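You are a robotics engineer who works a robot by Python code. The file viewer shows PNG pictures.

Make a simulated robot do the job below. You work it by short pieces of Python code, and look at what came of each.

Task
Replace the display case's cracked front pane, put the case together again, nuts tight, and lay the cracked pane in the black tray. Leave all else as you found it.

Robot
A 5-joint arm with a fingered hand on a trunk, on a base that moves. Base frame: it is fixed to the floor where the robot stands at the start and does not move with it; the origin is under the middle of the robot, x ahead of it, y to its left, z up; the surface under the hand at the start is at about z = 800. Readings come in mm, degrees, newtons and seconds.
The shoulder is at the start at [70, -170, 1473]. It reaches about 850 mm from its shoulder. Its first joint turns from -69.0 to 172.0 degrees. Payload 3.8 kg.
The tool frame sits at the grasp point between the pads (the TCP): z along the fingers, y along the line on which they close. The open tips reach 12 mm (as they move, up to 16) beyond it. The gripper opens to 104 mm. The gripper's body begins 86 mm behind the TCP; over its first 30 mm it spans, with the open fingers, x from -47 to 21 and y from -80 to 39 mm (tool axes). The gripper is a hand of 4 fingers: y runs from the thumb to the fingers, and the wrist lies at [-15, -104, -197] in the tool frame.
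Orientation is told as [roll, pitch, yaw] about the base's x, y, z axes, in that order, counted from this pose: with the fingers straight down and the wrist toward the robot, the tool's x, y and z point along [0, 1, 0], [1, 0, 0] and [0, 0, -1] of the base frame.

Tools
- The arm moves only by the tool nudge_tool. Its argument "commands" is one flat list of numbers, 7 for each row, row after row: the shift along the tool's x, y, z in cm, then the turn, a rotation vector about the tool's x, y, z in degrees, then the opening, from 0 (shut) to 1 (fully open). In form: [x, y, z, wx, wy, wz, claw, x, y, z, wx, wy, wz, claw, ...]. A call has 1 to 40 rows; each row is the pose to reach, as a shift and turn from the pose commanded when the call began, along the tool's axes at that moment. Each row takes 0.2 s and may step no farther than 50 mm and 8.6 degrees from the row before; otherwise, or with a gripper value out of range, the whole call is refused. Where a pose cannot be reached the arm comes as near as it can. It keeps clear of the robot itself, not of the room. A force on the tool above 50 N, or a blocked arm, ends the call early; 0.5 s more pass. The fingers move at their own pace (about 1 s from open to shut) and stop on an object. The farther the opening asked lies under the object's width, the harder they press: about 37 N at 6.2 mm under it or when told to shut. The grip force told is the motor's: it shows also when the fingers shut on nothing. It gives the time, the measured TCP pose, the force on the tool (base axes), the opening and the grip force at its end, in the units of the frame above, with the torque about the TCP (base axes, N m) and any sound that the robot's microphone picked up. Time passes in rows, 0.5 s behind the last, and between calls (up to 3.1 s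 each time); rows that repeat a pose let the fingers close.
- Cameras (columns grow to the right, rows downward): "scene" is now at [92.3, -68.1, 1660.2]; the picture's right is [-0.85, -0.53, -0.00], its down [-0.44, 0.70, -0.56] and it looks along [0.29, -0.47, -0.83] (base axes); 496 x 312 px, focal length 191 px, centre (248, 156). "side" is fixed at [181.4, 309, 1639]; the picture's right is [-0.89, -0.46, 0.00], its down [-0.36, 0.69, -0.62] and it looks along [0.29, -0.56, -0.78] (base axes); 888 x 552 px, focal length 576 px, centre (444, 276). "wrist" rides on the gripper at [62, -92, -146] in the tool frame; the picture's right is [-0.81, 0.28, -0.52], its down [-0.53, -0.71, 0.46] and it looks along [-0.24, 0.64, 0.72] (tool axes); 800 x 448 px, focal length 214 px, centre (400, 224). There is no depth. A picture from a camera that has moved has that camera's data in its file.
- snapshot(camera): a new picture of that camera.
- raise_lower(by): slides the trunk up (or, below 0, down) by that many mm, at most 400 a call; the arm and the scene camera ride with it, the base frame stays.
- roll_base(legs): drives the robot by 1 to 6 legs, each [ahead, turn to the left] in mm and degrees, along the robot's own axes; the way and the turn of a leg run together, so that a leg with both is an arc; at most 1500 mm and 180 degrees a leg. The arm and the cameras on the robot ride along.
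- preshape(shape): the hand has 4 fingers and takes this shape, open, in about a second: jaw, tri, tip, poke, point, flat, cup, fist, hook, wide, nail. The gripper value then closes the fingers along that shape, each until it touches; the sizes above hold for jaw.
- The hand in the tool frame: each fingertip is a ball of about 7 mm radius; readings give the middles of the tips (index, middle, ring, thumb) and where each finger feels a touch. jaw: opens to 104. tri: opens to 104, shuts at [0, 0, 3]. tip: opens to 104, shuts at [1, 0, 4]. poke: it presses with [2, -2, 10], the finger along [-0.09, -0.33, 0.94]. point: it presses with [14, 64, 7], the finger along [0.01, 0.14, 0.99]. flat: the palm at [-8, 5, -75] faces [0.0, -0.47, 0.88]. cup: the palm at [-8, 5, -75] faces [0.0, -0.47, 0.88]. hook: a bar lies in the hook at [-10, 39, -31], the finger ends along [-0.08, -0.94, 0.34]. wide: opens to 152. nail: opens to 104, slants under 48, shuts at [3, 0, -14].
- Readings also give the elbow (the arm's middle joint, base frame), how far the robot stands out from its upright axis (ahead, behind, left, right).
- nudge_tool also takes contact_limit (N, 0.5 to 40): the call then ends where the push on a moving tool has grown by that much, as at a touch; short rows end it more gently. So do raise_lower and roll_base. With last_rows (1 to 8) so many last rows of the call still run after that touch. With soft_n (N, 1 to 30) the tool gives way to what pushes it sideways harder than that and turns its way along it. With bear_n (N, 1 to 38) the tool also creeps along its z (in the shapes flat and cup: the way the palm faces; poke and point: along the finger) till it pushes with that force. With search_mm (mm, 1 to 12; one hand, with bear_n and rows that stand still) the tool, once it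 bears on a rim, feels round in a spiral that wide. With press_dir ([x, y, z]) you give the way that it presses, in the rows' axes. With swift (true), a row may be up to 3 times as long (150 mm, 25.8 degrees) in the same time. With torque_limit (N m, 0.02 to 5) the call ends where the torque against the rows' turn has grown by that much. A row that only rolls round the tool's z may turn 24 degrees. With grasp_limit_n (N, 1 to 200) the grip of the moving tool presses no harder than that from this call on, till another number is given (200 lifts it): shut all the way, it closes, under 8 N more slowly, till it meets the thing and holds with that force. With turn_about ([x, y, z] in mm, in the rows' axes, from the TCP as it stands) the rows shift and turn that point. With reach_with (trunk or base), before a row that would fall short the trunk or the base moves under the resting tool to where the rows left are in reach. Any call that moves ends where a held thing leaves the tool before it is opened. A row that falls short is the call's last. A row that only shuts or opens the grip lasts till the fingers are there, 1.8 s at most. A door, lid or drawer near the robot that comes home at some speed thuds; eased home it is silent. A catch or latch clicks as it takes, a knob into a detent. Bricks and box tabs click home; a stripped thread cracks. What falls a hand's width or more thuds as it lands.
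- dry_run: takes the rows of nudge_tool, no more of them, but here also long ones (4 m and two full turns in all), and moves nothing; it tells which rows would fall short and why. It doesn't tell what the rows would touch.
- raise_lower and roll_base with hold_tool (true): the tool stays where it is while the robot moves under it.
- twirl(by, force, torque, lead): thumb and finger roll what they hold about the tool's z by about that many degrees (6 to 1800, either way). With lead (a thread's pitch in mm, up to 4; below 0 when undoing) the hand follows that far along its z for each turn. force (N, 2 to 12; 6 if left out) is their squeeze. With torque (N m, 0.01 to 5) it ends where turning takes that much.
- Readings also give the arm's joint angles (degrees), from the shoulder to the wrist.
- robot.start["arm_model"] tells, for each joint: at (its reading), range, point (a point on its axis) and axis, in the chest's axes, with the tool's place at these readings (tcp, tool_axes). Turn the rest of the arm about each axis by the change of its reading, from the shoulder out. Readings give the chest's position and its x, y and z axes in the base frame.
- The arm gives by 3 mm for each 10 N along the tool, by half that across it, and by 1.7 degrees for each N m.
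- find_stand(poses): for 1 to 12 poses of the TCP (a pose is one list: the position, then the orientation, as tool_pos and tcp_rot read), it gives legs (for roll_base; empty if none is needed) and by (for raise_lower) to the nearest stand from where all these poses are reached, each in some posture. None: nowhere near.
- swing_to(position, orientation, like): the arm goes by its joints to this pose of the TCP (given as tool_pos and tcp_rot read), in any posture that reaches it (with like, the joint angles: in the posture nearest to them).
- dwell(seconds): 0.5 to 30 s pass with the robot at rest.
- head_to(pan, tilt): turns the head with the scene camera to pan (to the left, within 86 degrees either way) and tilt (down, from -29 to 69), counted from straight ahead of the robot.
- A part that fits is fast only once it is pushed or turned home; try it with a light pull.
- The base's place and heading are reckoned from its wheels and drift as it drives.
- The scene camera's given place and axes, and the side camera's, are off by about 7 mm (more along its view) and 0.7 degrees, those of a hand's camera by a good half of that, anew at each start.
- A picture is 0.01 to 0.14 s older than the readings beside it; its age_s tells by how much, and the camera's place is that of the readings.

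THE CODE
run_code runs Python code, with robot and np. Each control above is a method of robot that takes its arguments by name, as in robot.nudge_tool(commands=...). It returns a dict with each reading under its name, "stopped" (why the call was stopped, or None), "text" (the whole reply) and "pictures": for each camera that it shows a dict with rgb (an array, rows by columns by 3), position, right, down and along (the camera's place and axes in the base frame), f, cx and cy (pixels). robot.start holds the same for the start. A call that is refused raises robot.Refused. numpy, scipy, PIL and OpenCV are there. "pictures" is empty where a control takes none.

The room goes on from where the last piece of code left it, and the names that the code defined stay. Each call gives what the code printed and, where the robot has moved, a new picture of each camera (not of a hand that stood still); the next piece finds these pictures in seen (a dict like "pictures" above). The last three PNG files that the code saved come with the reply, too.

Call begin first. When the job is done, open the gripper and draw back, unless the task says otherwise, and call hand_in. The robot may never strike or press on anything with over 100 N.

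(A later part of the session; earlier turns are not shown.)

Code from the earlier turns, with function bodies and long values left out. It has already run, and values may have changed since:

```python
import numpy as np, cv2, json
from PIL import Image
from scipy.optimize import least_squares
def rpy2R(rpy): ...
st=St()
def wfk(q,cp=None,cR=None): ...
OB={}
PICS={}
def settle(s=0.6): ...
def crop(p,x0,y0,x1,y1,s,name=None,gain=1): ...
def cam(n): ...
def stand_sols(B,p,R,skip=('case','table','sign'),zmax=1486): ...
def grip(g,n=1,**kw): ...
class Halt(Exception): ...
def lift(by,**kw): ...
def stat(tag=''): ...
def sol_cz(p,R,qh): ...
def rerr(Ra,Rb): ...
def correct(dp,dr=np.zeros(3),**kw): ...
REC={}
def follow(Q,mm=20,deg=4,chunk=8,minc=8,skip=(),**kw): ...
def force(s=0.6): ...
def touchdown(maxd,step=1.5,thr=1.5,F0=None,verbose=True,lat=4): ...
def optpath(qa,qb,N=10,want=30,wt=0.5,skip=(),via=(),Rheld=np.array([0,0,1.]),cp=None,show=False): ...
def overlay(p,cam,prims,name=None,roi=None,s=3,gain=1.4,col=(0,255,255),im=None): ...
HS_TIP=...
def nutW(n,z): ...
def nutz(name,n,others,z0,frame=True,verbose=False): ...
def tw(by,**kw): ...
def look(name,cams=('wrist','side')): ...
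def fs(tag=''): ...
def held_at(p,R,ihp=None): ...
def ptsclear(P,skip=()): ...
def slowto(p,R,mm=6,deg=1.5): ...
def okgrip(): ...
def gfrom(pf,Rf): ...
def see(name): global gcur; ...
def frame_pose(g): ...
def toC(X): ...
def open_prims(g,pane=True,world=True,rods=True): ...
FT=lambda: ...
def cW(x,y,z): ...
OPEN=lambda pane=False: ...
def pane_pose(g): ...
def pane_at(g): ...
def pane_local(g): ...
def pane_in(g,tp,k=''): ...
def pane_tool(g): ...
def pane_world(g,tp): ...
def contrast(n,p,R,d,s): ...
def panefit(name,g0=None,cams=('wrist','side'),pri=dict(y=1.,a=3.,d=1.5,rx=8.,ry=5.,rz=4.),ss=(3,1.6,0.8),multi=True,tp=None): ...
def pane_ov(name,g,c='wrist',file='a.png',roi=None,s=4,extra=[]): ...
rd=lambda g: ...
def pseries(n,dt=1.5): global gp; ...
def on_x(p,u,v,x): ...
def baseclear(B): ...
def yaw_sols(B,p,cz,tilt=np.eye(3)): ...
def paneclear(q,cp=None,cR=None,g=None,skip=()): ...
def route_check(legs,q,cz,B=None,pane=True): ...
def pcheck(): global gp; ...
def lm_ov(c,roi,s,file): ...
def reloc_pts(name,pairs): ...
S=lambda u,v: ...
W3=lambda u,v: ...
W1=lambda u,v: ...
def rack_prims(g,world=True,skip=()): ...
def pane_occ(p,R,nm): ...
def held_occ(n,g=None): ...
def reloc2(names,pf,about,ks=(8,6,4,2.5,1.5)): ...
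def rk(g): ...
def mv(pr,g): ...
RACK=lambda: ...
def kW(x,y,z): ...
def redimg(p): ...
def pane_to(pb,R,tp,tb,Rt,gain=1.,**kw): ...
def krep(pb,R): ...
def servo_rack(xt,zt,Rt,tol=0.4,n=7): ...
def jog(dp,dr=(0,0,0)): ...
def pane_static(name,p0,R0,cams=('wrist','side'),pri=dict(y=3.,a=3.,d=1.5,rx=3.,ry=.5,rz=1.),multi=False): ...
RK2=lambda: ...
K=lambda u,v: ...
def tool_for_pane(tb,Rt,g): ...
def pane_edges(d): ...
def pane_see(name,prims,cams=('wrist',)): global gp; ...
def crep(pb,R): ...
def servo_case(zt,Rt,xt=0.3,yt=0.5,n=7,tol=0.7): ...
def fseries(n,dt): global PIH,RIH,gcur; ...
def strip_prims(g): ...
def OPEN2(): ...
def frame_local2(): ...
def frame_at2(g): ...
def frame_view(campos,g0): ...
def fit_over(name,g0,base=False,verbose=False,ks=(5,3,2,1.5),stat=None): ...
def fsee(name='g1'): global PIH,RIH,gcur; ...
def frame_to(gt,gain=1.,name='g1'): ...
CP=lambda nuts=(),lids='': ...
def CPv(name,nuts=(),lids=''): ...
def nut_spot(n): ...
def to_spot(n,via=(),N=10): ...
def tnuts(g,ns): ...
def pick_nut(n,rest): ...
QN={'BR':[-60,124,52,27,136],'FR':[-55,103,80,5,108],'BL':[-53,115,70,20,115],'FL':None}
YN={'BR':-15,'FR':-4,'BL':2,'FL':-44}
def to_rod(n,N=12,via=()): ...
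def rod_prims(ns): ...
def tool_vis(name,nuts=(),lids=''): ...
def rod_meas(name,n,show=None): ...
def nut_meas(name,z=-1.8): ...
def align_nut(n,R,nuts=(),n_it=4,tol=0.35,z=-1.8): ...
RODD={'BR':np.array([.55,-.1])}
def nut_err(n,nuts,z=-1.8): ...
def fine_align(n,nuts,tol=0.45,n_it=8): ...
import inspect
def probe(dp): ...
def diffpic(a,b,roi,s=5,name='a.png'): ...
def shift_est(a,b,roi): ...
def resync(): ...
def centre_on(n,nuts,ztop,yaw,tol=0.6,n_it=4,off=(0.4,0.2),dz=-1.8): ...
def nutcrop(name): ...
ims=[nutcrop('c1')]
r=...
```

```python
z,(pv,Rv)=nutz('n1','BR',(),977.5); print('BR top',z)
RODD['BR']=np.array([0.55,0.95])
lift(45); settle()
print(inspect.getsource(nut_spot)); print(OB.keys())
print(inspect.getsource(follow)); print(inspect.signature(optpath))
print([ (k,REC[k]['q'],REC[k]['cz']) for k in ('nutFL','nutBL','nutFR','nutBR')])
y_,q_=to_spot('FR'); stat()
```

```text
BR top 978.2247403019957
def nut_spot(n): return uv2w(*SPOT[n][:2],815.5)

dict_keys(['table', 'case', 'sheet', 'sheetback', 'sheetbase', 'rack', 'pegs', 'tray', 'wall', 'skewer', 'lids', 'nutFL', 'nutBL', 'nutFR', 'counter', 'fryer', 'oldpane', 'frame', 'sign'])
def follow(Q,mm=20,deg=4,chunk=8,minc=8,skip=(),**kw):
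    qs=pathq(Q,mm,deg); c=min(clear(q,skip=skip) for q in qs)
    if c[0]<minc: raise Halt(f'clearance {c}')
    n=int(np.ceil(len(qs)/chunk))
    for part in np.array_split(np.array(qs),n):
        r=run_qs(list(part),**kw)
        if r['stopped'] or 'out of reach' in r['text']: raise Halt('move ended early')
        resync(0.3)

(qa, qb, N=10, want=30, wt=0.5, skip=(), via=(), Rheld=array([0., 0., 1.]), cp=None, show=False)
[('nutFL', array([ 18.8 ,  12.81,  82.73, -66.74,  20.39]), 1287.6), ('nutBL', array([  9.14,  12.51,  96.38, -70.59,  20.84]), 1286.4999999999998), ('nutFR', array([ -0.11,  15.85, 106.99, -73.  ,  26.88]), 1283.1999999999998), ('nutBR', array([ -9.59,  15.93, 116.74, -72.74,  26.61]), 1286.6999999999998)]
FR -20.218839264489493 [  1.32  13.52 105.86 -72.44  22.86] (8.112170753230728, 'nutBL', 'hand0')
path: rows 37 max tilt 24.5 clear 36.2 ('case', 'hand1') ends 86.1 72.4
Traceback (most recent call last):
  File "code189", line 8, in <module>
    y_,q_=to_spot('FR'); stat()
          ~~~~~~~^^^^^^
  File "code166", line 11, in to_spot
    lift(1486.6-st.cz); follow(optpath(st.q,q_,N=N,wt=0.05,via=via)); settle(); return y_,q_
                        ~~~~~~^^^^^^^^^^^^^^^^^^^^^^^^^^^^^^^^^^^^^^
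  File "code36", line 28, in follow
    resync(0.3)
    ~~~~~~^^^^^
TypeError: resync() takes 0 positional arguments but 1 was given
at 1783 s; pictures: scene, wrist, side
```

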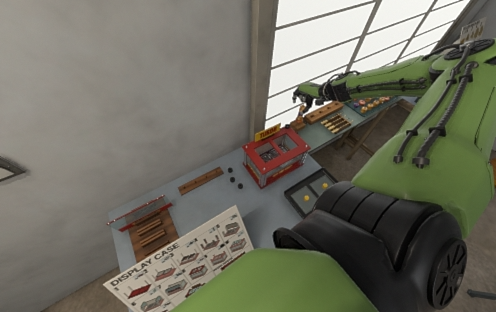

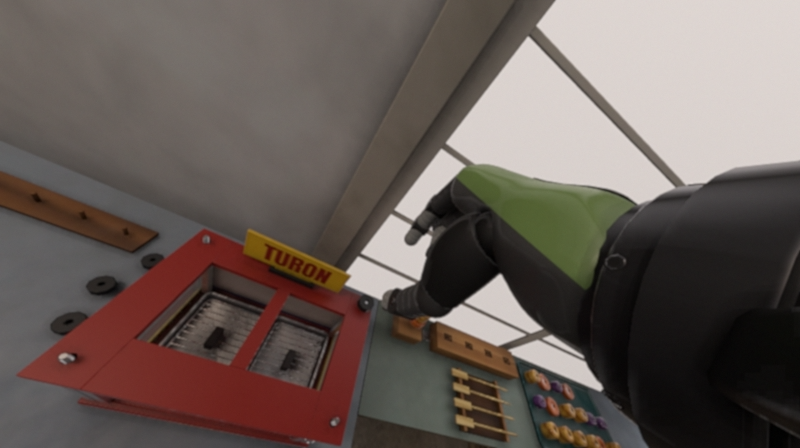

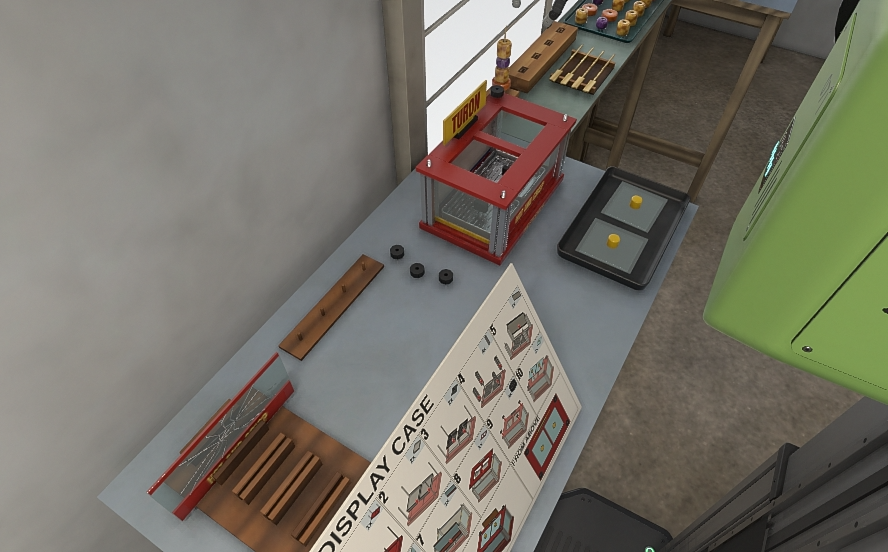

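```python
import linecache,re
resync_ls=resync
srcs={k:''.join(v[2]) for k,v in linecache.cache.items() if str(k).startswith('code') and len(v)>2}
print(len(srcs))
for k,s in srcs.items():
    m=re.search(r'def resync\(.*?(?=\n\S)',s,re.S)
    if m: print(k,m.group(0))
```

```text
191
code29 def resync(a=0.6): st.q=st.q+a*(st.qm-st.q)
code187 def resync():
    settle()
    def f(q):
        a,b=wfk(q); return np.r_[(a-st.p)/0.7,rerr(b,st.R)/0.15,(q-st.qm)/0.35]
    st.q=least_squares(f,st.qm).x; return st.q
at 1783 s; pictures: none, as the robot has not moved
```

```python
def resync(a=0.6): st.q=st.q+a*(st.qm-st.q)
for nm in ('diffpic','shift_est','centre_on','nutcrop','probe'):
    print(nm,[k for k,s in srcs.items() if 'def '+nm+'(' in s])
for k in sorted(srcs,key=lambda s:int(s[4:]))[-24:-10]:
    if 'pick_nut(' in srcs[k] or 'to_rod(' in srcs[k] or 'align(' in srcs[k]:
        print('#####',k); print('\n'.join(l for l in srcs[k].split('\n') if not l.startswith((' ','def '))))
resync(0.3); y_,q_=to_spot('FR'); stat()
```

```text
diffpic ['code184']
shift_est ['code184']
centre_on ['code187']
nutcrop ['code188']
probe ['code177']
##### code168
gN=pick_nut('BR',list(SPOT))

##### code169
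QN={'BR':[-60,124,52,27,136],'FR':[-55,103,80,5,108],'BL':[-53,115,70,20,115],'FL':None}
YN={'BR':-15,'FR':-4,'BL':2,'FL':-44}
for n in YN: print(n,[(o[0],o[1],round(o[2][0]),o[2][1],o[3]) for o in stand_sols(st.B,nutW(n,976),rpy2R([0,0,YN[n]]),skip=('case','frame'))])
RN=to_rod('BR')
pv,Rv=tool_vis('u0'); print(pv,nutW('BR',0),DV['u0_wrist'],len(st.E['u0_wrist']),np.median(np.abs(st.E['u0_wrist'])))
overlay(PICS['u0_wrist'],cam('u0_wrist'),CPv('u0_wrist')+rod_prims(YN),'b.png',(0,80,560,448),2.2);
overlay(PICS['u0_wrist'],cam('u0_wrist'),rod_prims(YN),'a.png',(340,225,450,335),9,gain=1.6);

##### code171
RODD={'BR':np.array([.55,-.1])}
lift(-(pv[2]-14.2-976.5)); settle()
e,zb=fine_align('BR',()); F0=force()
lift(-(zb-974.2)); d_,F_=touchdown(13,1.2,1.3,F0,lat=2.5)
e,zb,pv,Rv,pn_=nut_err('BR',()); print(e,zb,pn_,'nut top %.1f'%(zb+16)); fs()
crop(PICS['u2_wrist'],340,215,460,335,8,'a.png',1.8);

FR -20.218839264489493 [  1.32  13.52 105.86 -72.44  22.86] (8.112170753230728, 'nutBL', 'hand0')
path: rows 31 max tilt 22.9 clear 33.0 ('case', 'hand1') ends 144.3 72.4
 t 1789.6 pos [ 480.76 -272.55 1013.3 ] rot [-0.1, 0.2, -21.4] F [-0.13, -0.11, -0.14] M [-0.01, -0.01, 0.0] w 45.8 gf 0.2 | cmd [ 480.92 -272.13 1013.1 ] [ -0.06   0.06 -20.18] dq [-0.05 -0.02 -0.25  0.34 -0.01] cz 1486.6/1488.0 []
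at 1790 s; pictures: scene, wrist, side
```

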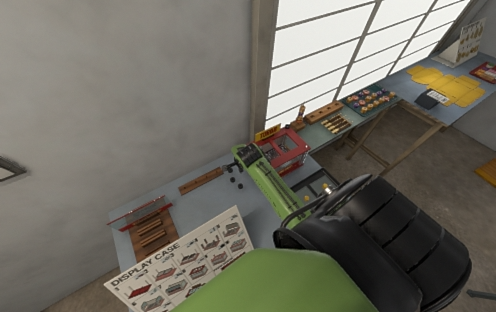

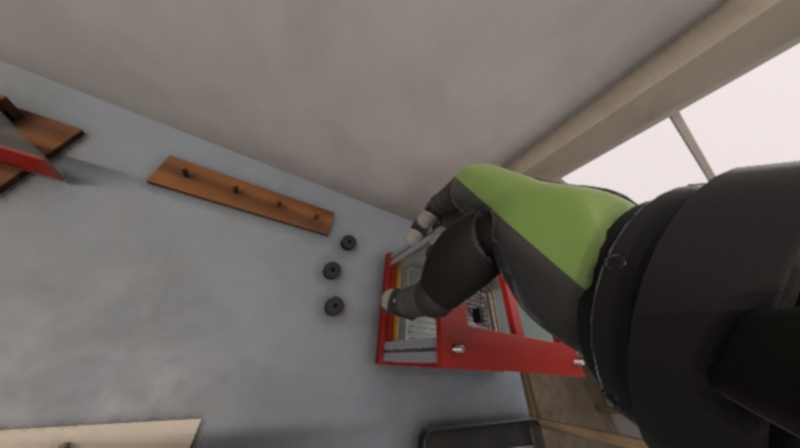

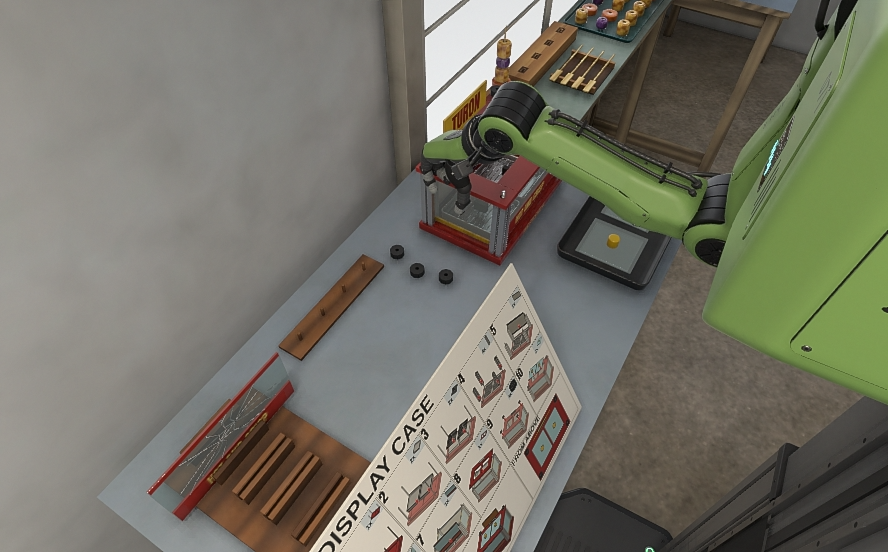

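```python
print(st.hs is HS_TIP, st.grip)
lift(1288+28-st.cz); settle()
gN=pick_nut('FR',['FR','BL','FL'])
```

```text
True 0.45
err [  0.1   -2.45 -34.55] [ 0.17 -0.11  0.  ] med 0.21 n 159
err [  0.53  -0.54 -34.33] [ 0.09 -0.1  -0.  ] med 0.23 n 167
err [ -0.18   0.47 -34.12] [ 0.14 -0.08 -0.01] med 0.24 n 164
at nut [-0.05  0.45 -0.78] [ 0.2  -0.08  0.  ]
 t 1804.1 z 815.1 F [-0.38, -0.15, 0.16] M [0.01, -0.02, 0.01] w 22.1 gf 7.8 tips [[0.4, 16.6, 4.2], [-7.9, -2.8, -58.3], [-24.8, -4.8, -64.8], [-0.2, -19.6, 3.0]] ['touch: [[-0.4, 13.1, 4.6], -, -, [0.5, -13.6, 2.9]]']
 t 1806.4 z 844.2 F [-0.41, 0.1, -0.25] M [0.01, 0.02, 0.02] w 22.1 gf 8.0 tips [[0.4, 16.6, 4.2], [-8.2, -2.5, -59.2], [-24.8, -3.0, -66.0], [-0.2, -19.6, 3.0]] ['touch: [[0.2, 12.4, 4.2], -, -, [-0.3, -14.1, 2.7]]']
x=1.50(0.43) y=0.52(0.67) z=-1.57(1.05) rx=0.06(1.68) ry=1.64(1.78)
   _tool 15 / 17 med 0.17
at 1806 s; pictures: scene, wrist, side, a.png
```

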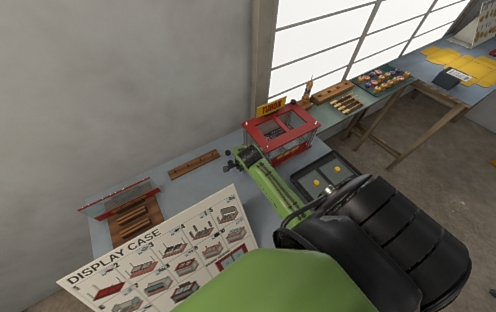

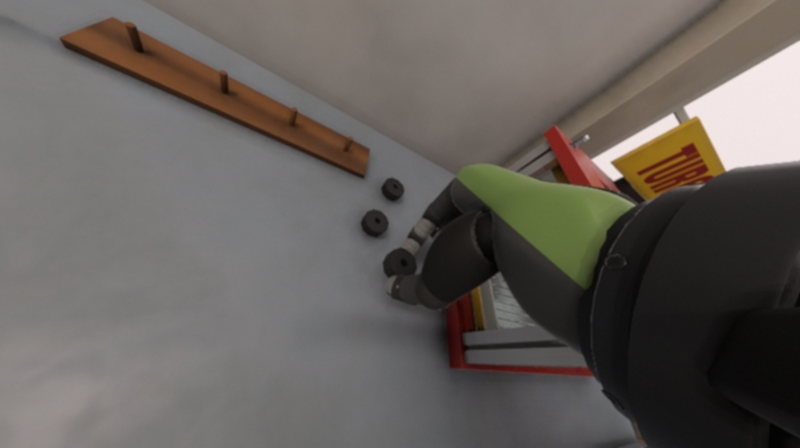

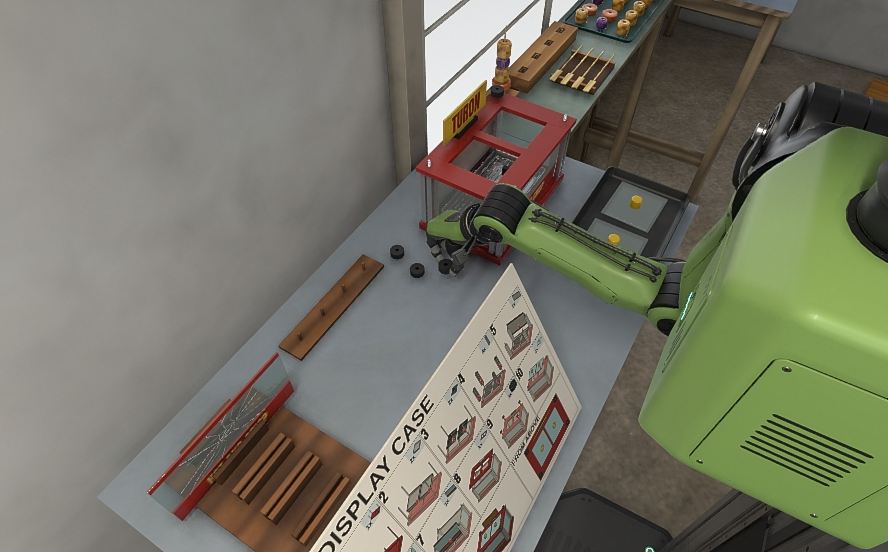

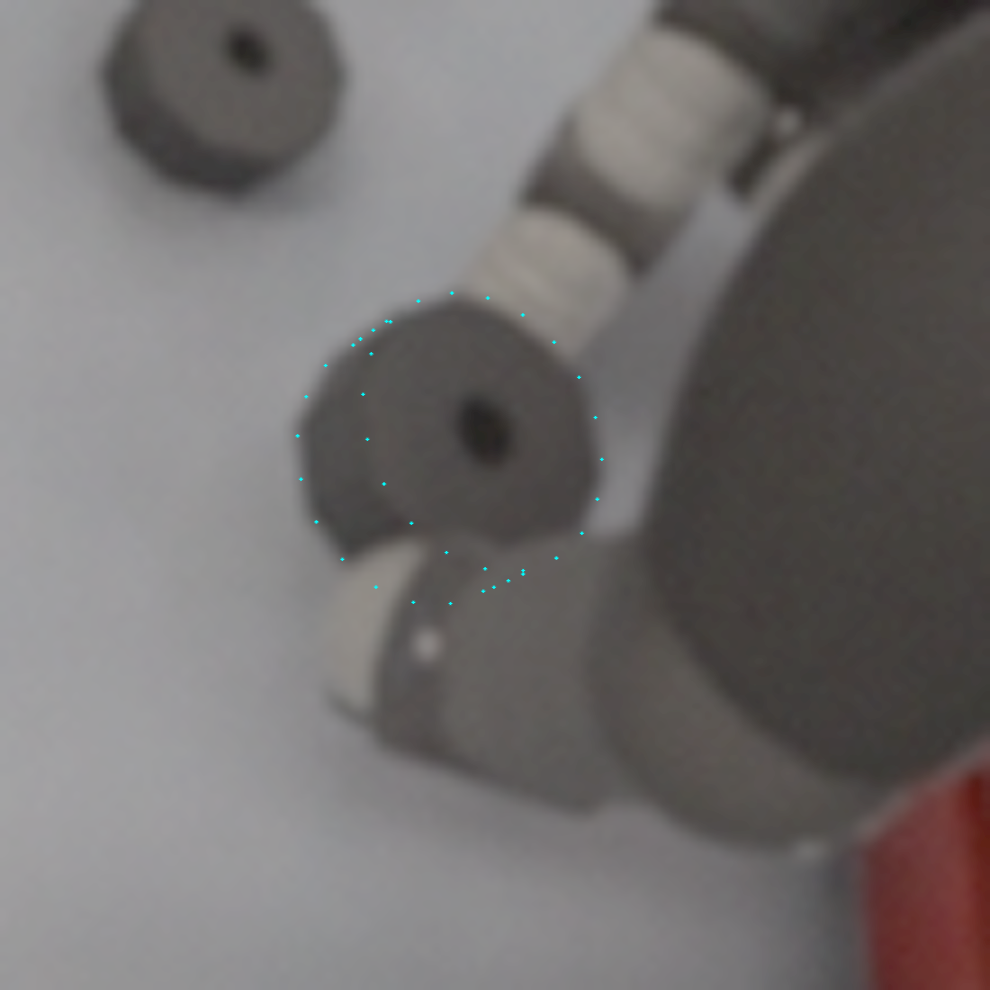

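```python
QN['FR']=[-53,101,73,16,103]
RN=to_rod('FR')
pv,Rv,e,d,pn_=align_nut('FR',RN,('BR',))
overlay(PICS['u1_wrist'],cam('u1_wrist'),rod_prims(['FR']),'a.png',(340,225,450,335),9,gain=1.6);
```

```text
FR 1355.5718766875452 [-53.35 101.03  72.81  15.53 103.2 ]
path: rows 34 max tilt 16.5 clear 29.9 ('case', 'hand1') ends 64.2 117.2
 t 1816.8 z 1107.4 F [-0.08, -0.33, -0.19] M [0.0, -0.01, 0.02] w 22.1 gf 8.0 tips [[0.4, 16.6, 4.2], [-8.2, -2.5, -59.2], [-24.8, -3.0, -66.0], [-0.2, -19.6, 3.0]] ['touch: [[-0.3, 12.3, 4.0], -, -, [0.7, -13.8, 2.4]]']
descent (97.42990784910994, 'sign', 'hand2')
rod [-0.23 -1.09] cov 1.32 bad 0.06 nut [ 1.92  1.07 -1.8 ] err [-0.96 -2.22 -0.  ] rot [-0.14  0.11 -0.02] z 1015.5
rod [-0.19 -0.78] cov 1.27 bad 0.00 nut [ 1.98  1.12 -1.8 ] err [ 0.15  0.76 -0.  ] rot [-0.08  0.08 -0.03] z 1016.3
rod [-0.28 -0.9 ] cov 1.34 bad 0.00 nut [ 1.85  1.1  -1.8 ] err [-0.79  0.07 -0.  ] rot [-0.13  0.1  -0.06] z 1016.5
rod [-0.14 -0.97] cov 1.27 bad 0.00 nut [ 2.19  0.57 -1.8 ] err [ 1.08 -0.61 -0.  ] rot [-0.03  0.08  0.02] z 1016.9
at 1824 s; pictures: scene, wrist, side, a.png
```

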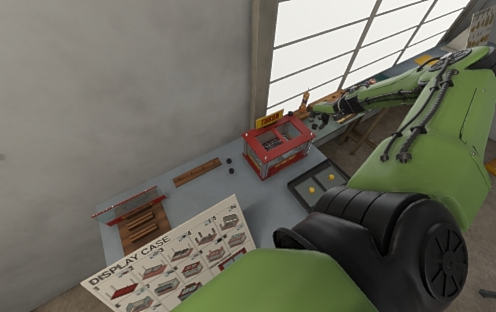

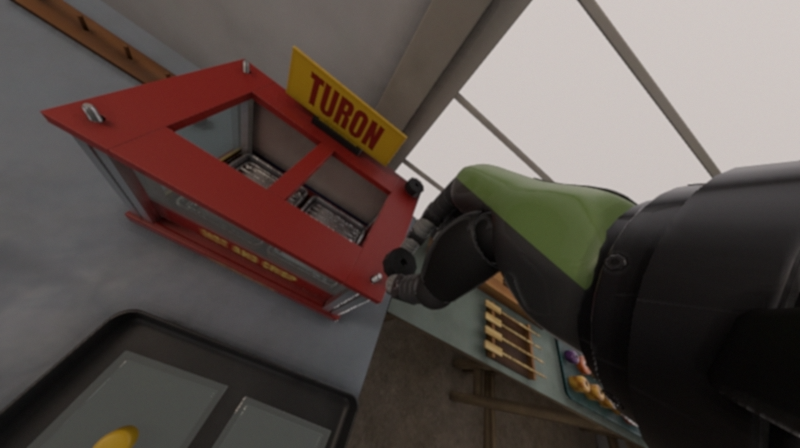

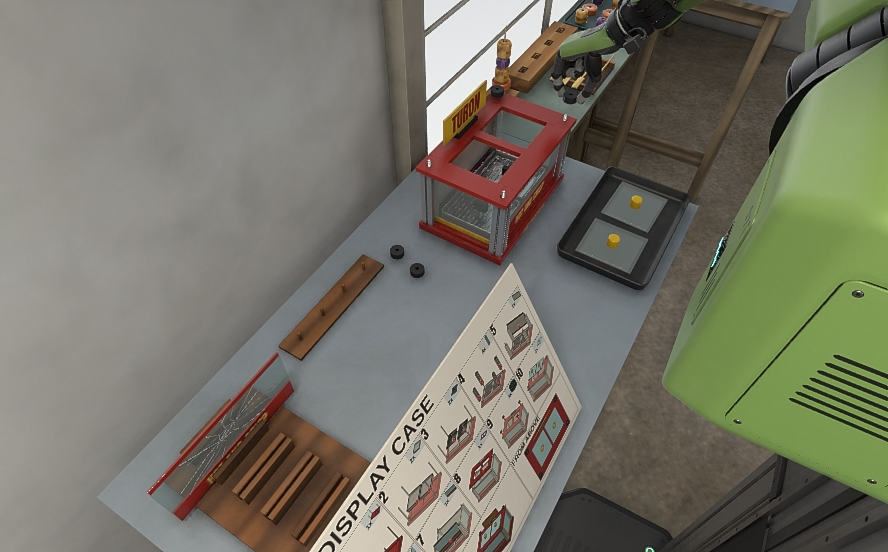

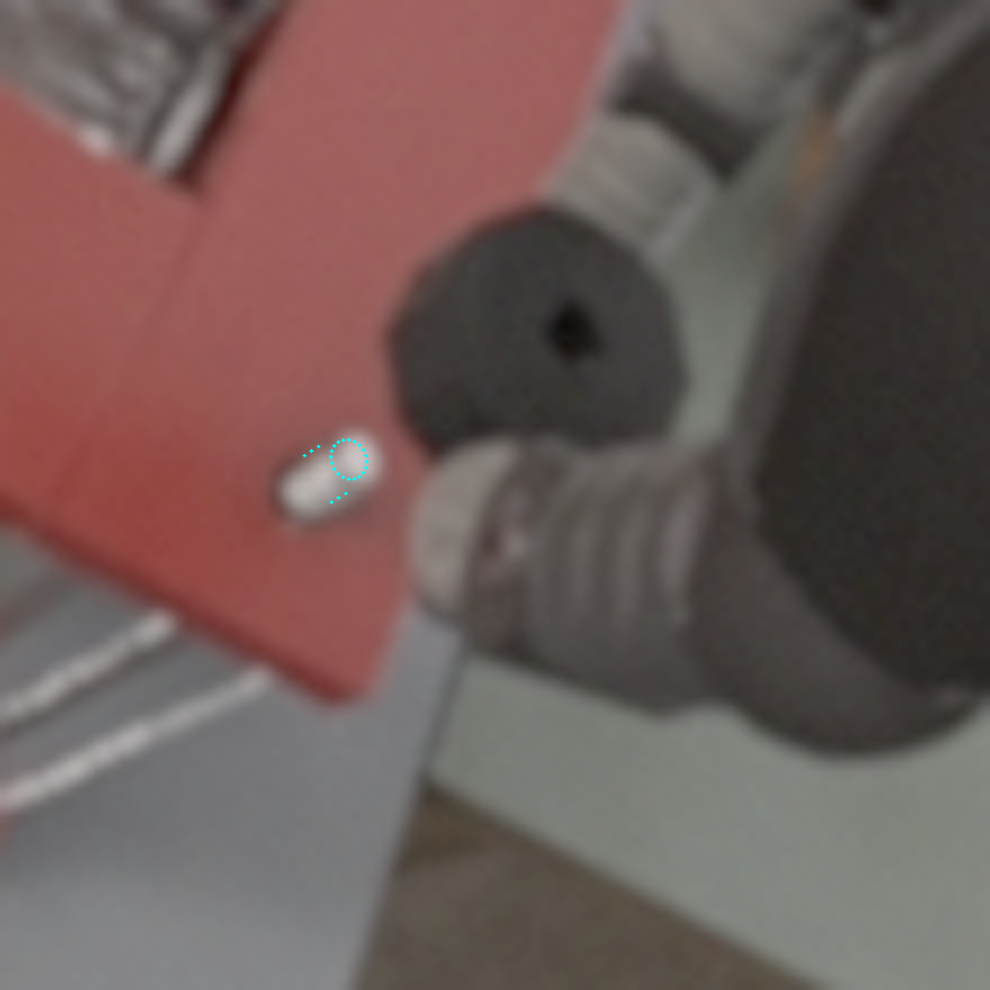

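```python
def seat_nut(n,nuts,z=-1.8,zfin=967.5,maxit=14):
    lift(-(st.fv_z-14.2-976.5)); settle()
    e,zb=fine_align(n,nuts); F0=force()
    lift(-(zb-973.6))
    pat=[(0,0),(.9,0),(.45,.8),(-.45,.8),(-.9,0),(-.45,-.8),(.45,-.8),(1.5,.6),(0,1.6),(-1.5,.6),(-1.5,-.6),(0,-1.6),(1.5,-.6)]
    k=0
    for it in range(maxit):
        F=force()-F0
        if F[2]<1.2: d_,F=touchdown(4,0.9,1.4,F0,lat=2.5)
        e,zb,pv,Rv,pn_=nut_err(n,nuts,z); print(it,'err',e[:2],'collar %.1f'%zb,'nut',pn_[:2],'F',F)
        if abs(pn_[0])>4.5 or abs(pn_[1])>4: raise Halt('nut shifted')
        if zb<zfin: return e,zb,F0
        if np.hypot(F[0],F[1])>2.2 and F[2]<1.4: jog([*(F[:2]*.3),0]); continue
        if F[2]>1.2:
            if F[2]>3: lift(0.6)
            tgt=np.array(pat[k%len(pat)]); k+=1
            if np.hypot(*(e[:2]+tgt))<0.4: tgt=np.array(pat[k%len(pat)]); k+=1
            jog([*(e[:2]+tgt),0])
    raise Halt('not seated')
RODD['FR']=np.array([0.1,-0.5]); st.fv_z=pv[2]
e,zb,F0=seat_nut('FR',('BR',)); fs()
```

```text
err [ 1.14 -0.13] collar z 976.8 nut [ 2.15  0.5  -1.8 ]
err [ 0.69 -0.86] collar z 976.5 nut [ 2.17  0.47 -1.8 ]
err [-0.35 -0.25] collar z 977.1 nut [ 2.17  0.48 -1.8 ]
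touchdown [(0.9, np.float64(987.0), [0.4, -0.4, 0.4]), (1.8, np.float64(987.0), [-0.2, 0.0, 0.2]), (2.7, np.float64(985.9), [0.2, -0.0, 0.7]), (3.6, np.float64(985.0), [0.4, -0.0, 0.2]), (4.0, np.float64(985.0), [-0.1, -0.3, 0.1])]
0 err [-0.6   0.16] collar 969.6 nut [2.16 0.58] F [-0.11 -0.26  0.15]
touchdown [(0.9, np.float64(982.9), [-0.4, 0.3, 0.1]), (1.8, np.float64(982.7), [-0.2, 0.0, 0.2]), (2.7, np.float64(982.7), [-0.1, -0.0, 0.6]), (3.6, np.float64(979.7), [-0.6, -0.4, -1.4]), (4.0, np.float64(979.7), [-0.9, -0.4, -2.1])]
1 err [-0.53  0.22] collar 965.1 nut [2.32 0.07] F [-0.9  -0.42 -2.07]
 t 1841.7 z 979.7 F [-0.86, -0.38, -2.55] M [-0.01, -0.01, 0.0] w 22.3 gf 8.1 tips [[0.2, 17.6, 4.6], [-8.2, -2.5, -59.2], [-24.8, -3.0, -66.0], [1.3, -19.1, 2.8]] ['touch: [[1.4, 13.0, 3.6], -, -, [0.0, -14.5, 2.4]]']
at 1842 s; pictures: scene, wrist, side
```

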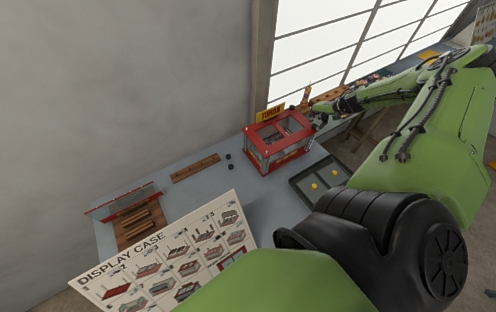

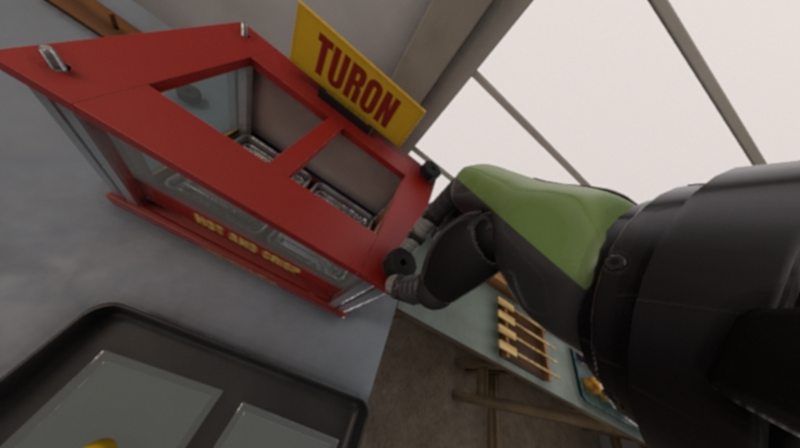

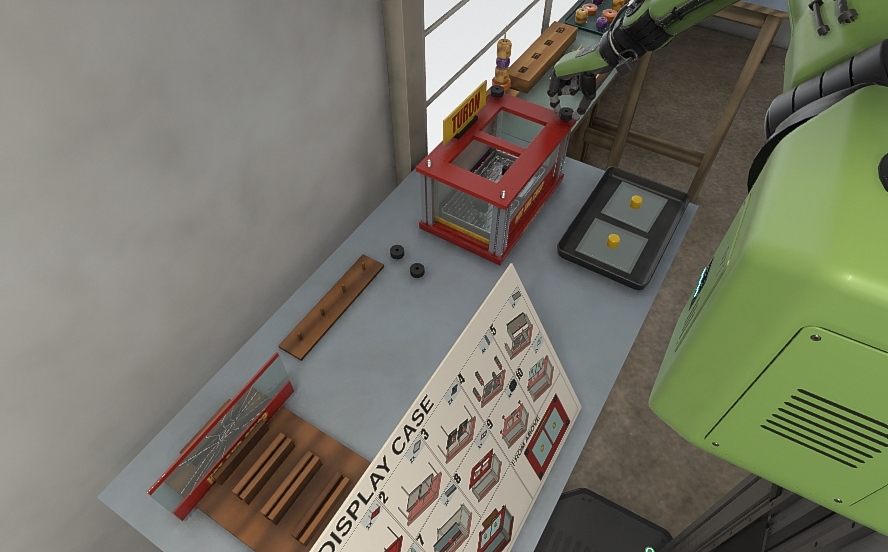

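```python
def run_down(n,nuts,yaw,first=True):
    if first:
        lift(-0.8); tw(200,force=8)
    for i in range(6):
        z,(pv,Rv)=nutz('n1',n,nuts,979.5); pn_=nut_meas('n1',pv[2]-z); print('nut top %.1f tcp %.1f'%(z,pv[2]),'nut',pn_)
        dz=(z-0.6-1.8)-pv[2]; e=Rv@(pn_-[.4,.2,0])*[1,1,0]
        if np.hypot(e[0],e[1])>1.3: jog(e*.8)
        dz=max(dz,975.4-pv[2])
        if abs(dz)>.3: lift(dz)
        r=tw(360,force=8)
        if r['stopped'] or 'turns too hard' in r['text']: break
    z,(pv,Rv)=nutz('n1',n,nuts,977.8); pn_=nut_meas('n1',pv[2]-z); print('nut top %.1f tcp %.1f'%(z,pv[2]),'nut',pn_)
run_down('FR',('BR',),-4)
```

```text
twirl 200 {'force': 8} | contact_force: [-0.1, -0.1, 0.2] | width: 28.5 | grasp_force: 0.1 | fingers rolled: 198.0 | strokes: 5 | pos [ 400.65 -618.54  979.1 ] [-0.4, 0.2, -5.3]
nut top 980.9 tcp 978.7 nut [ 2.33 -0.   -2.25]
twirl 360 {'force': 8} | contact_force: [-0.5, -0.5, -0.2] | mean force: [-0.08, -0.23, 0.2] | width: 33.6 | grasp_force: 0.1 | fingers rolled: 359.0 | strokes: 9 | pos [ 402.03 -617.31  978.2 ] [-0.4, 0.3, -5.4]
nut top 979.7 tcp 978.1 nut [ 0.62 -0.01 -1.53]
twirl 360 {'force': 8} | contact_force: [-0.1, -0.6, -0.4] | mean force: [0.3, 0.03, -0.09] | width: 30.8 | grasp_force: 0.0 | fingers rolled: 359.0 | strokes: 9 | pos [ 400.94 -618.04  977.9 ] [0.0, -0.1, -5.3]
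nut top 978.0 tcp 977.3 nut [ 0.61  0.12 -0.71]
twirl 360 {'force': 8} | contact_force: [0.4, -0.4, -0.2] | mean force: [-0.74, -0.55, 0.16] | width: 33.1 | grasp_force: 0.0 | fingers rolled: 263.0 | strokes: 7 | stopped: it turns too hard, or the strokes slip, at about 0.27 N m | pos [ 400.72 -617.04  976.8 ] [0.0, -0.1, -5.3]
nut top 977.8 tcp 975.7 nut [ 0.91  0.17 -2.15]
at 1913 s; pictures: scene, wrist, side
```

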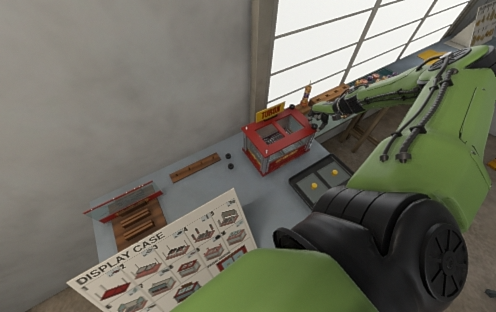

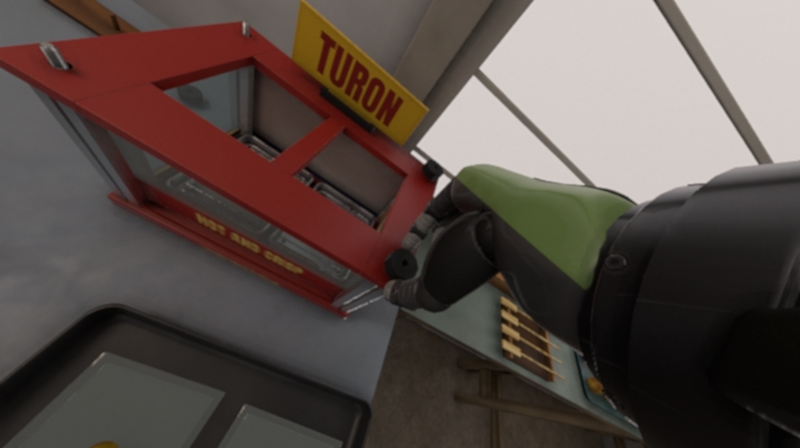

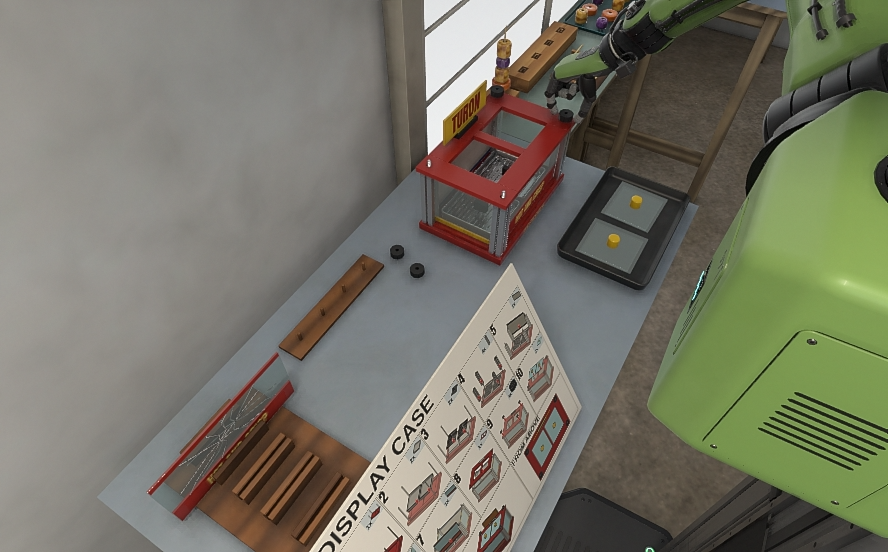

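```python
def snug(k=2):
    grip(0.45,2); settle(); look('c1'); ims=[nutcrop('c1')]
    for i in range(k):
        r=tw(60,force=12); grip(0.45,2); settle(); look('d%d'%i); ims.append(nutcrop('d%d'%i))
    Image.fromarray(np.hstack(ims)).save('b.png')
snug(1); stat()
lift(45); settle()
y_,q_=to_spot('BL'); stat()
```

```text
twirl 60 {'force': 12} | contact_force: [-1.1, -0.5, -0.1] | mean force: [-1.05, 0.16, 0.12] | width: 32.2 | grasp_force: 0.1 | fingers rolled: 39.0 | strokes: 2 | stopped: it turns too hard, or the strokes slip, at about 0.26 N m | pos [ 401.61 -616.42  976.3 ] [-0.1, -0.1, -5.3]
 t 1924.0 pos [ 401.91 -616.41  976.3 ] rot [-0.1, -0.1, -5.3] F [-0.05, -0.09, 0.09] M [-0.01, 0.0, -0.01] w 44.9 gf 0.1 | cmd [ 401.64 -616.66  977.7 ] [-0.17  0.   -4.07] dq [-0.01 -0.05  0.1  -0.06  0.02] cz 1357.3/1355.8 []
BL -17.12072271674877 [ 10.59  10.43  94.95 -69.97  17.21] (4.728585296807989, 'nutFL', 'hand0')
path: rows 51 max tilt 34.8 clear 12.3 ('sign', 'hand0') ends 116.0 85.3
 t 1938.6 pos [ 538.42 -260.91 1014.9 ] rot [-0.1, -0.1, -18.2] F [0.02, -0.09, -0.07] M [0.0, -0.01, 0.02] w 45.1 gf 0.1 | cmd [ 537.41 -262.06 1013.11] [ -0.03  -0.04 -17.06] dq [ 0.11 -0.12 -0.14  0.12 -0.24] cz 1485.6/1486.9 []
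at 1939 s; pictures: scene, wrist, side, b.png
```

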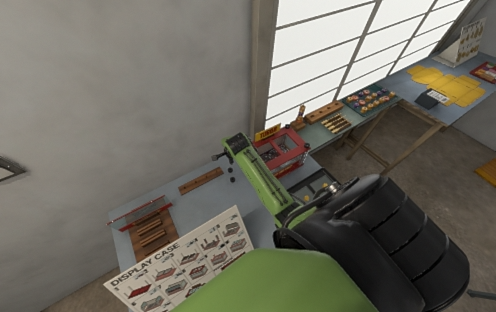

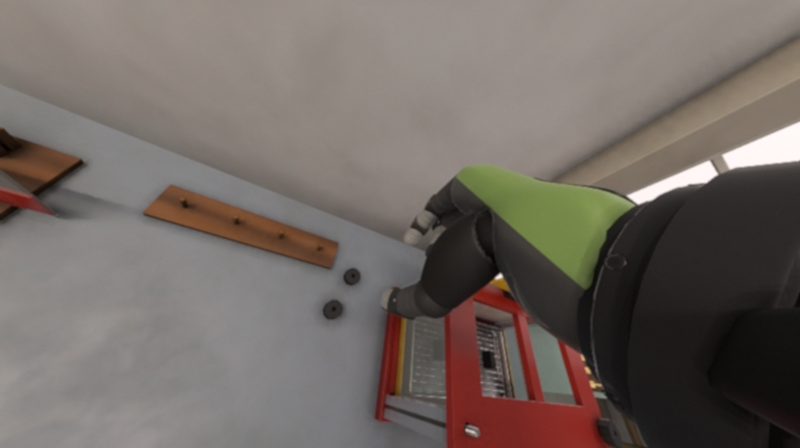

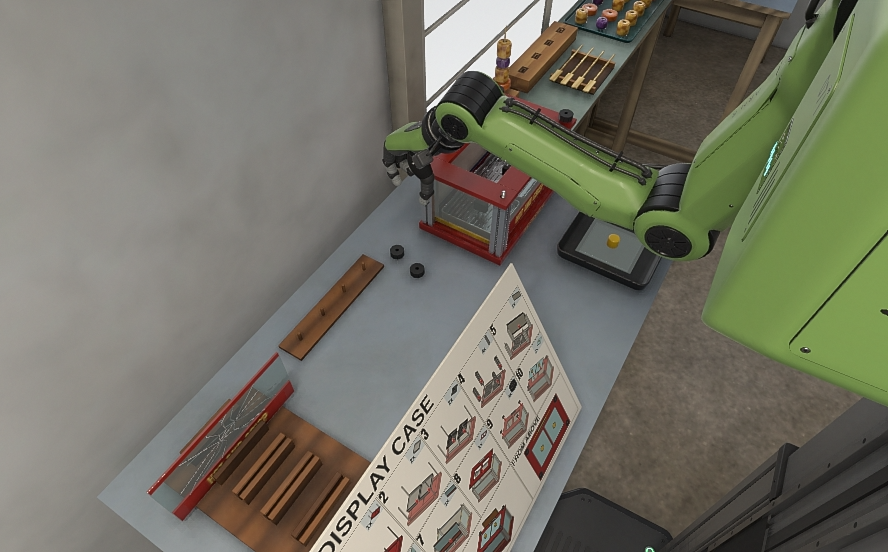

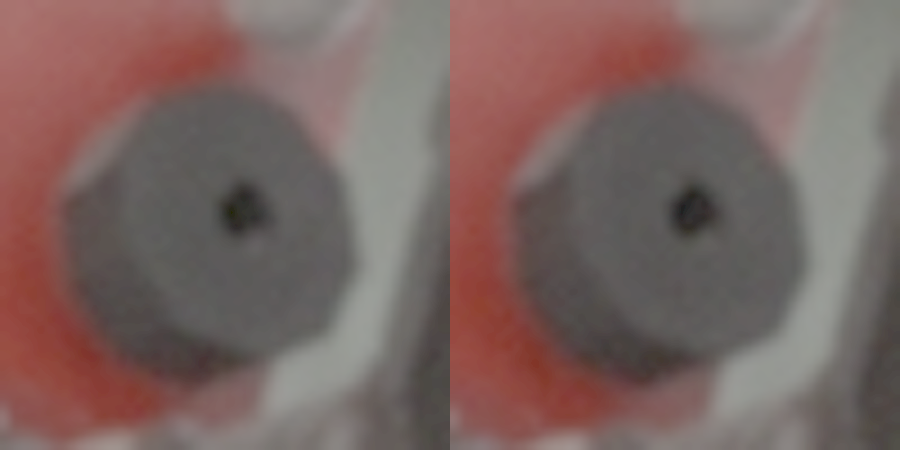

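```python
lift(1288+28-st.cz); settle()
gN=pick_nut('BL',['BL','FL'])
print(OB['sign'])
for yw in (-25,-20,-15,-10,-5,0,5,10,20,30,45,60):
    print(yw,[(o[0],o[1],round(o[2][0]),o[2][1:],o[3]) for o in stand_sols(st.B,nutW('BL',976),rpy2R([0,0,yw]),skip=('case','frame'))])
print(REC['pathBL'][:1],REC['pathBL'][-1:])
```

```text
err [ -3.4   -2.1  -31.38] [ 0.02  0.06 -0.14] med 0.19 n 57
err [  0.     0.87 -31.24] [ 0.18  0.1  -0.08] med 0.19 n 66
err [ -0.92   0.72 -31.24] [ 0.15  0.07 -0.09] med 0.19 n 61
at nut [ 0.05  0.26 -0.94] [ 0.15  0.13 -0.05]
 t 1954.6 z 814.7 F [0.47, -0.22, -0.49] M [0.01, 0.02, 0.02] w 24.5 gf 8.0 tips [[-0.2, 19.4, 3.6], [-9.5, -2.7, -59.3], [-25.5, -3.7, -66.5], [0.0, -17.7, 3.3]] ['touch: [[0.6, 15.3, 4.5], -, -, [0.5, -12.1, 3.0]]']
 t 1956.9 z 843.1 F [-0.22, -0.06, -0.33] M [-0.01, 0.03, -0.01] w 24.8 gf 7.6 tips [[-0.2, 19.4, 3.6], [-9.5, -2.7, -59.3], [-25.5, -3.7, -66.5], [-0.7, -18.2, 1.9]] ['touch: [[-0.1, 13.9, 4.1], -, -, [0.2, -11.9, 1.9]]']
x=1.45(0.45) y=1.82(0.68) z=-3.20(1.06) rx=-0.08(1.63) ry=0.03(2.15)
   _tool 14 / 17 med 0.15 
(array([ 561.46, -502.29,  998.88]), array([ 7., 76., 30.]), array([[ 1.  ,  0.07,  0.  ],
       [-0.07,  1.  ,  0.  ],
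       [ 0.  ,  0.  ,  1.  ]]))
-25 []
-20 []
-15 []
-10 []
-5 [(1280, [-56, 144, 95, -9, 147], 7, ('sign', 'hand4'), 100)]
0 [(1254, [-52, 142, 96, -4, 141], 7, ('sign', 'hand4'), 88)]
5 [(1231, [-48, 141, 95, 1, 136], 6, ('sign', 'hand4'), 77)]
10 [(1209, [-45, 140, 94, 7, 131], 6, ('sign', 'hand4'), 66)]
20 [(1161, [-40, 139, 90, 20, 123], 5, ('sign', 'hand4'), 19)]
30 [(1079, [-34, 141, 82, 37, 119], 4, ('sign', 'hand4'), 6)]
45 []
60 []
[array([ 11.63,  17.72,  89.92, -64.96,  29.  ])] [array([-51.66, 138.4 ,  95.47,  -3.65, 136.81])]
at 1957 s; pictures: scene, wrist, side, a.png
```

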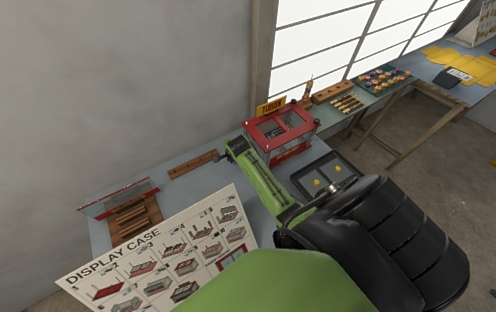

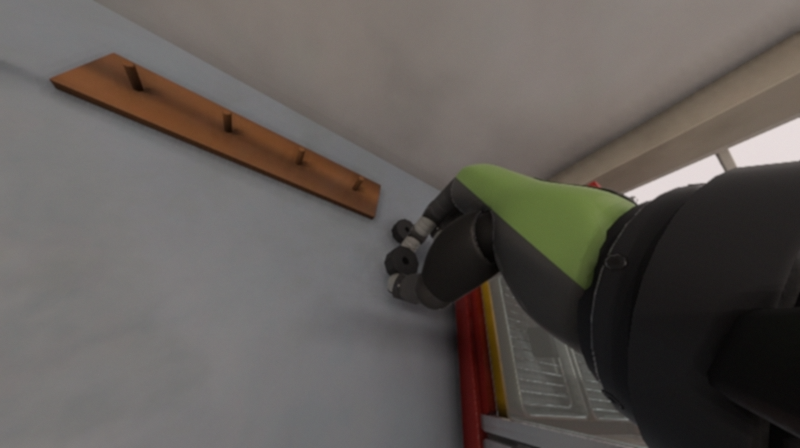

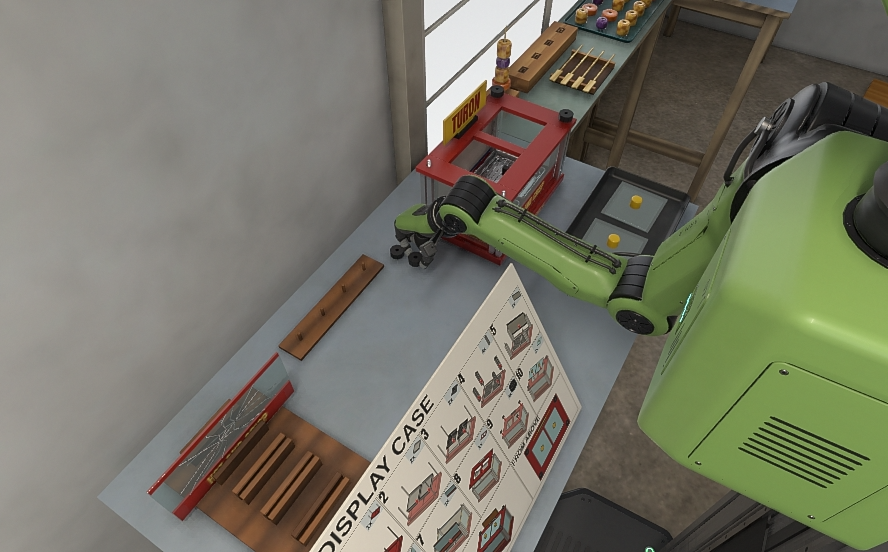

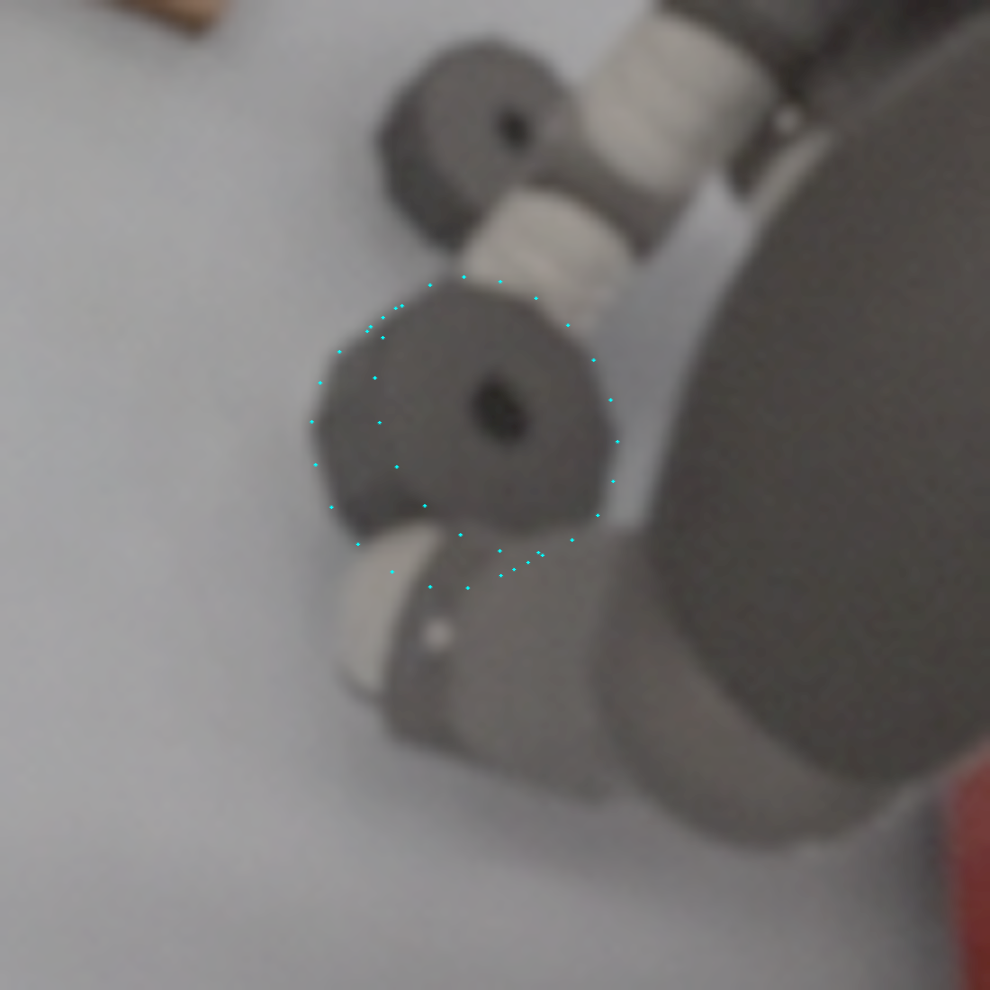

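```python
YN['BL']=0; QN['BL']=[-52,142,96,-4,141]
n='BL'; R=rpy2R([0,0,YN[n]]); cz,q=sol_cz(nutW(n,976),R,QN[n]); print(cz,q)
lift(1486.6-st.cz); settle()
Q=optpath(st.q,q,N=12,wt=0.1)
print(np.round(Q))
```

```text
1254.4185261635848 [-51.99 142.38  95.53  -4.26 141.36]
path: rows 41 max tilt 19.9 clear 30.0 ('case', 'hand1') ends 77.6 81.4
[[  4.  18.  98. -63.  28.]
 [ -2.  26. 102. -58.  38.]
 [ -9.  34. 105. -52.  48.]
 [-16.  44. 107. -45.  58.]
 [-24.  55. 108. -38.  68.]
 [-30.  68. 109. -31.  78.]
 [-36.  81. 108. -24.  89.]
 [-41.  95. 107. -19.  99.]
 [-44. 107. 105. -14. 109.]
 [-47. 120. 103. -10. 120.]
 [-50. 131.  99.  -7. 131.]
 [-52. 142.  96.  -4. 141.]]
at 1960 s; pictures: scene, wrist, side
```

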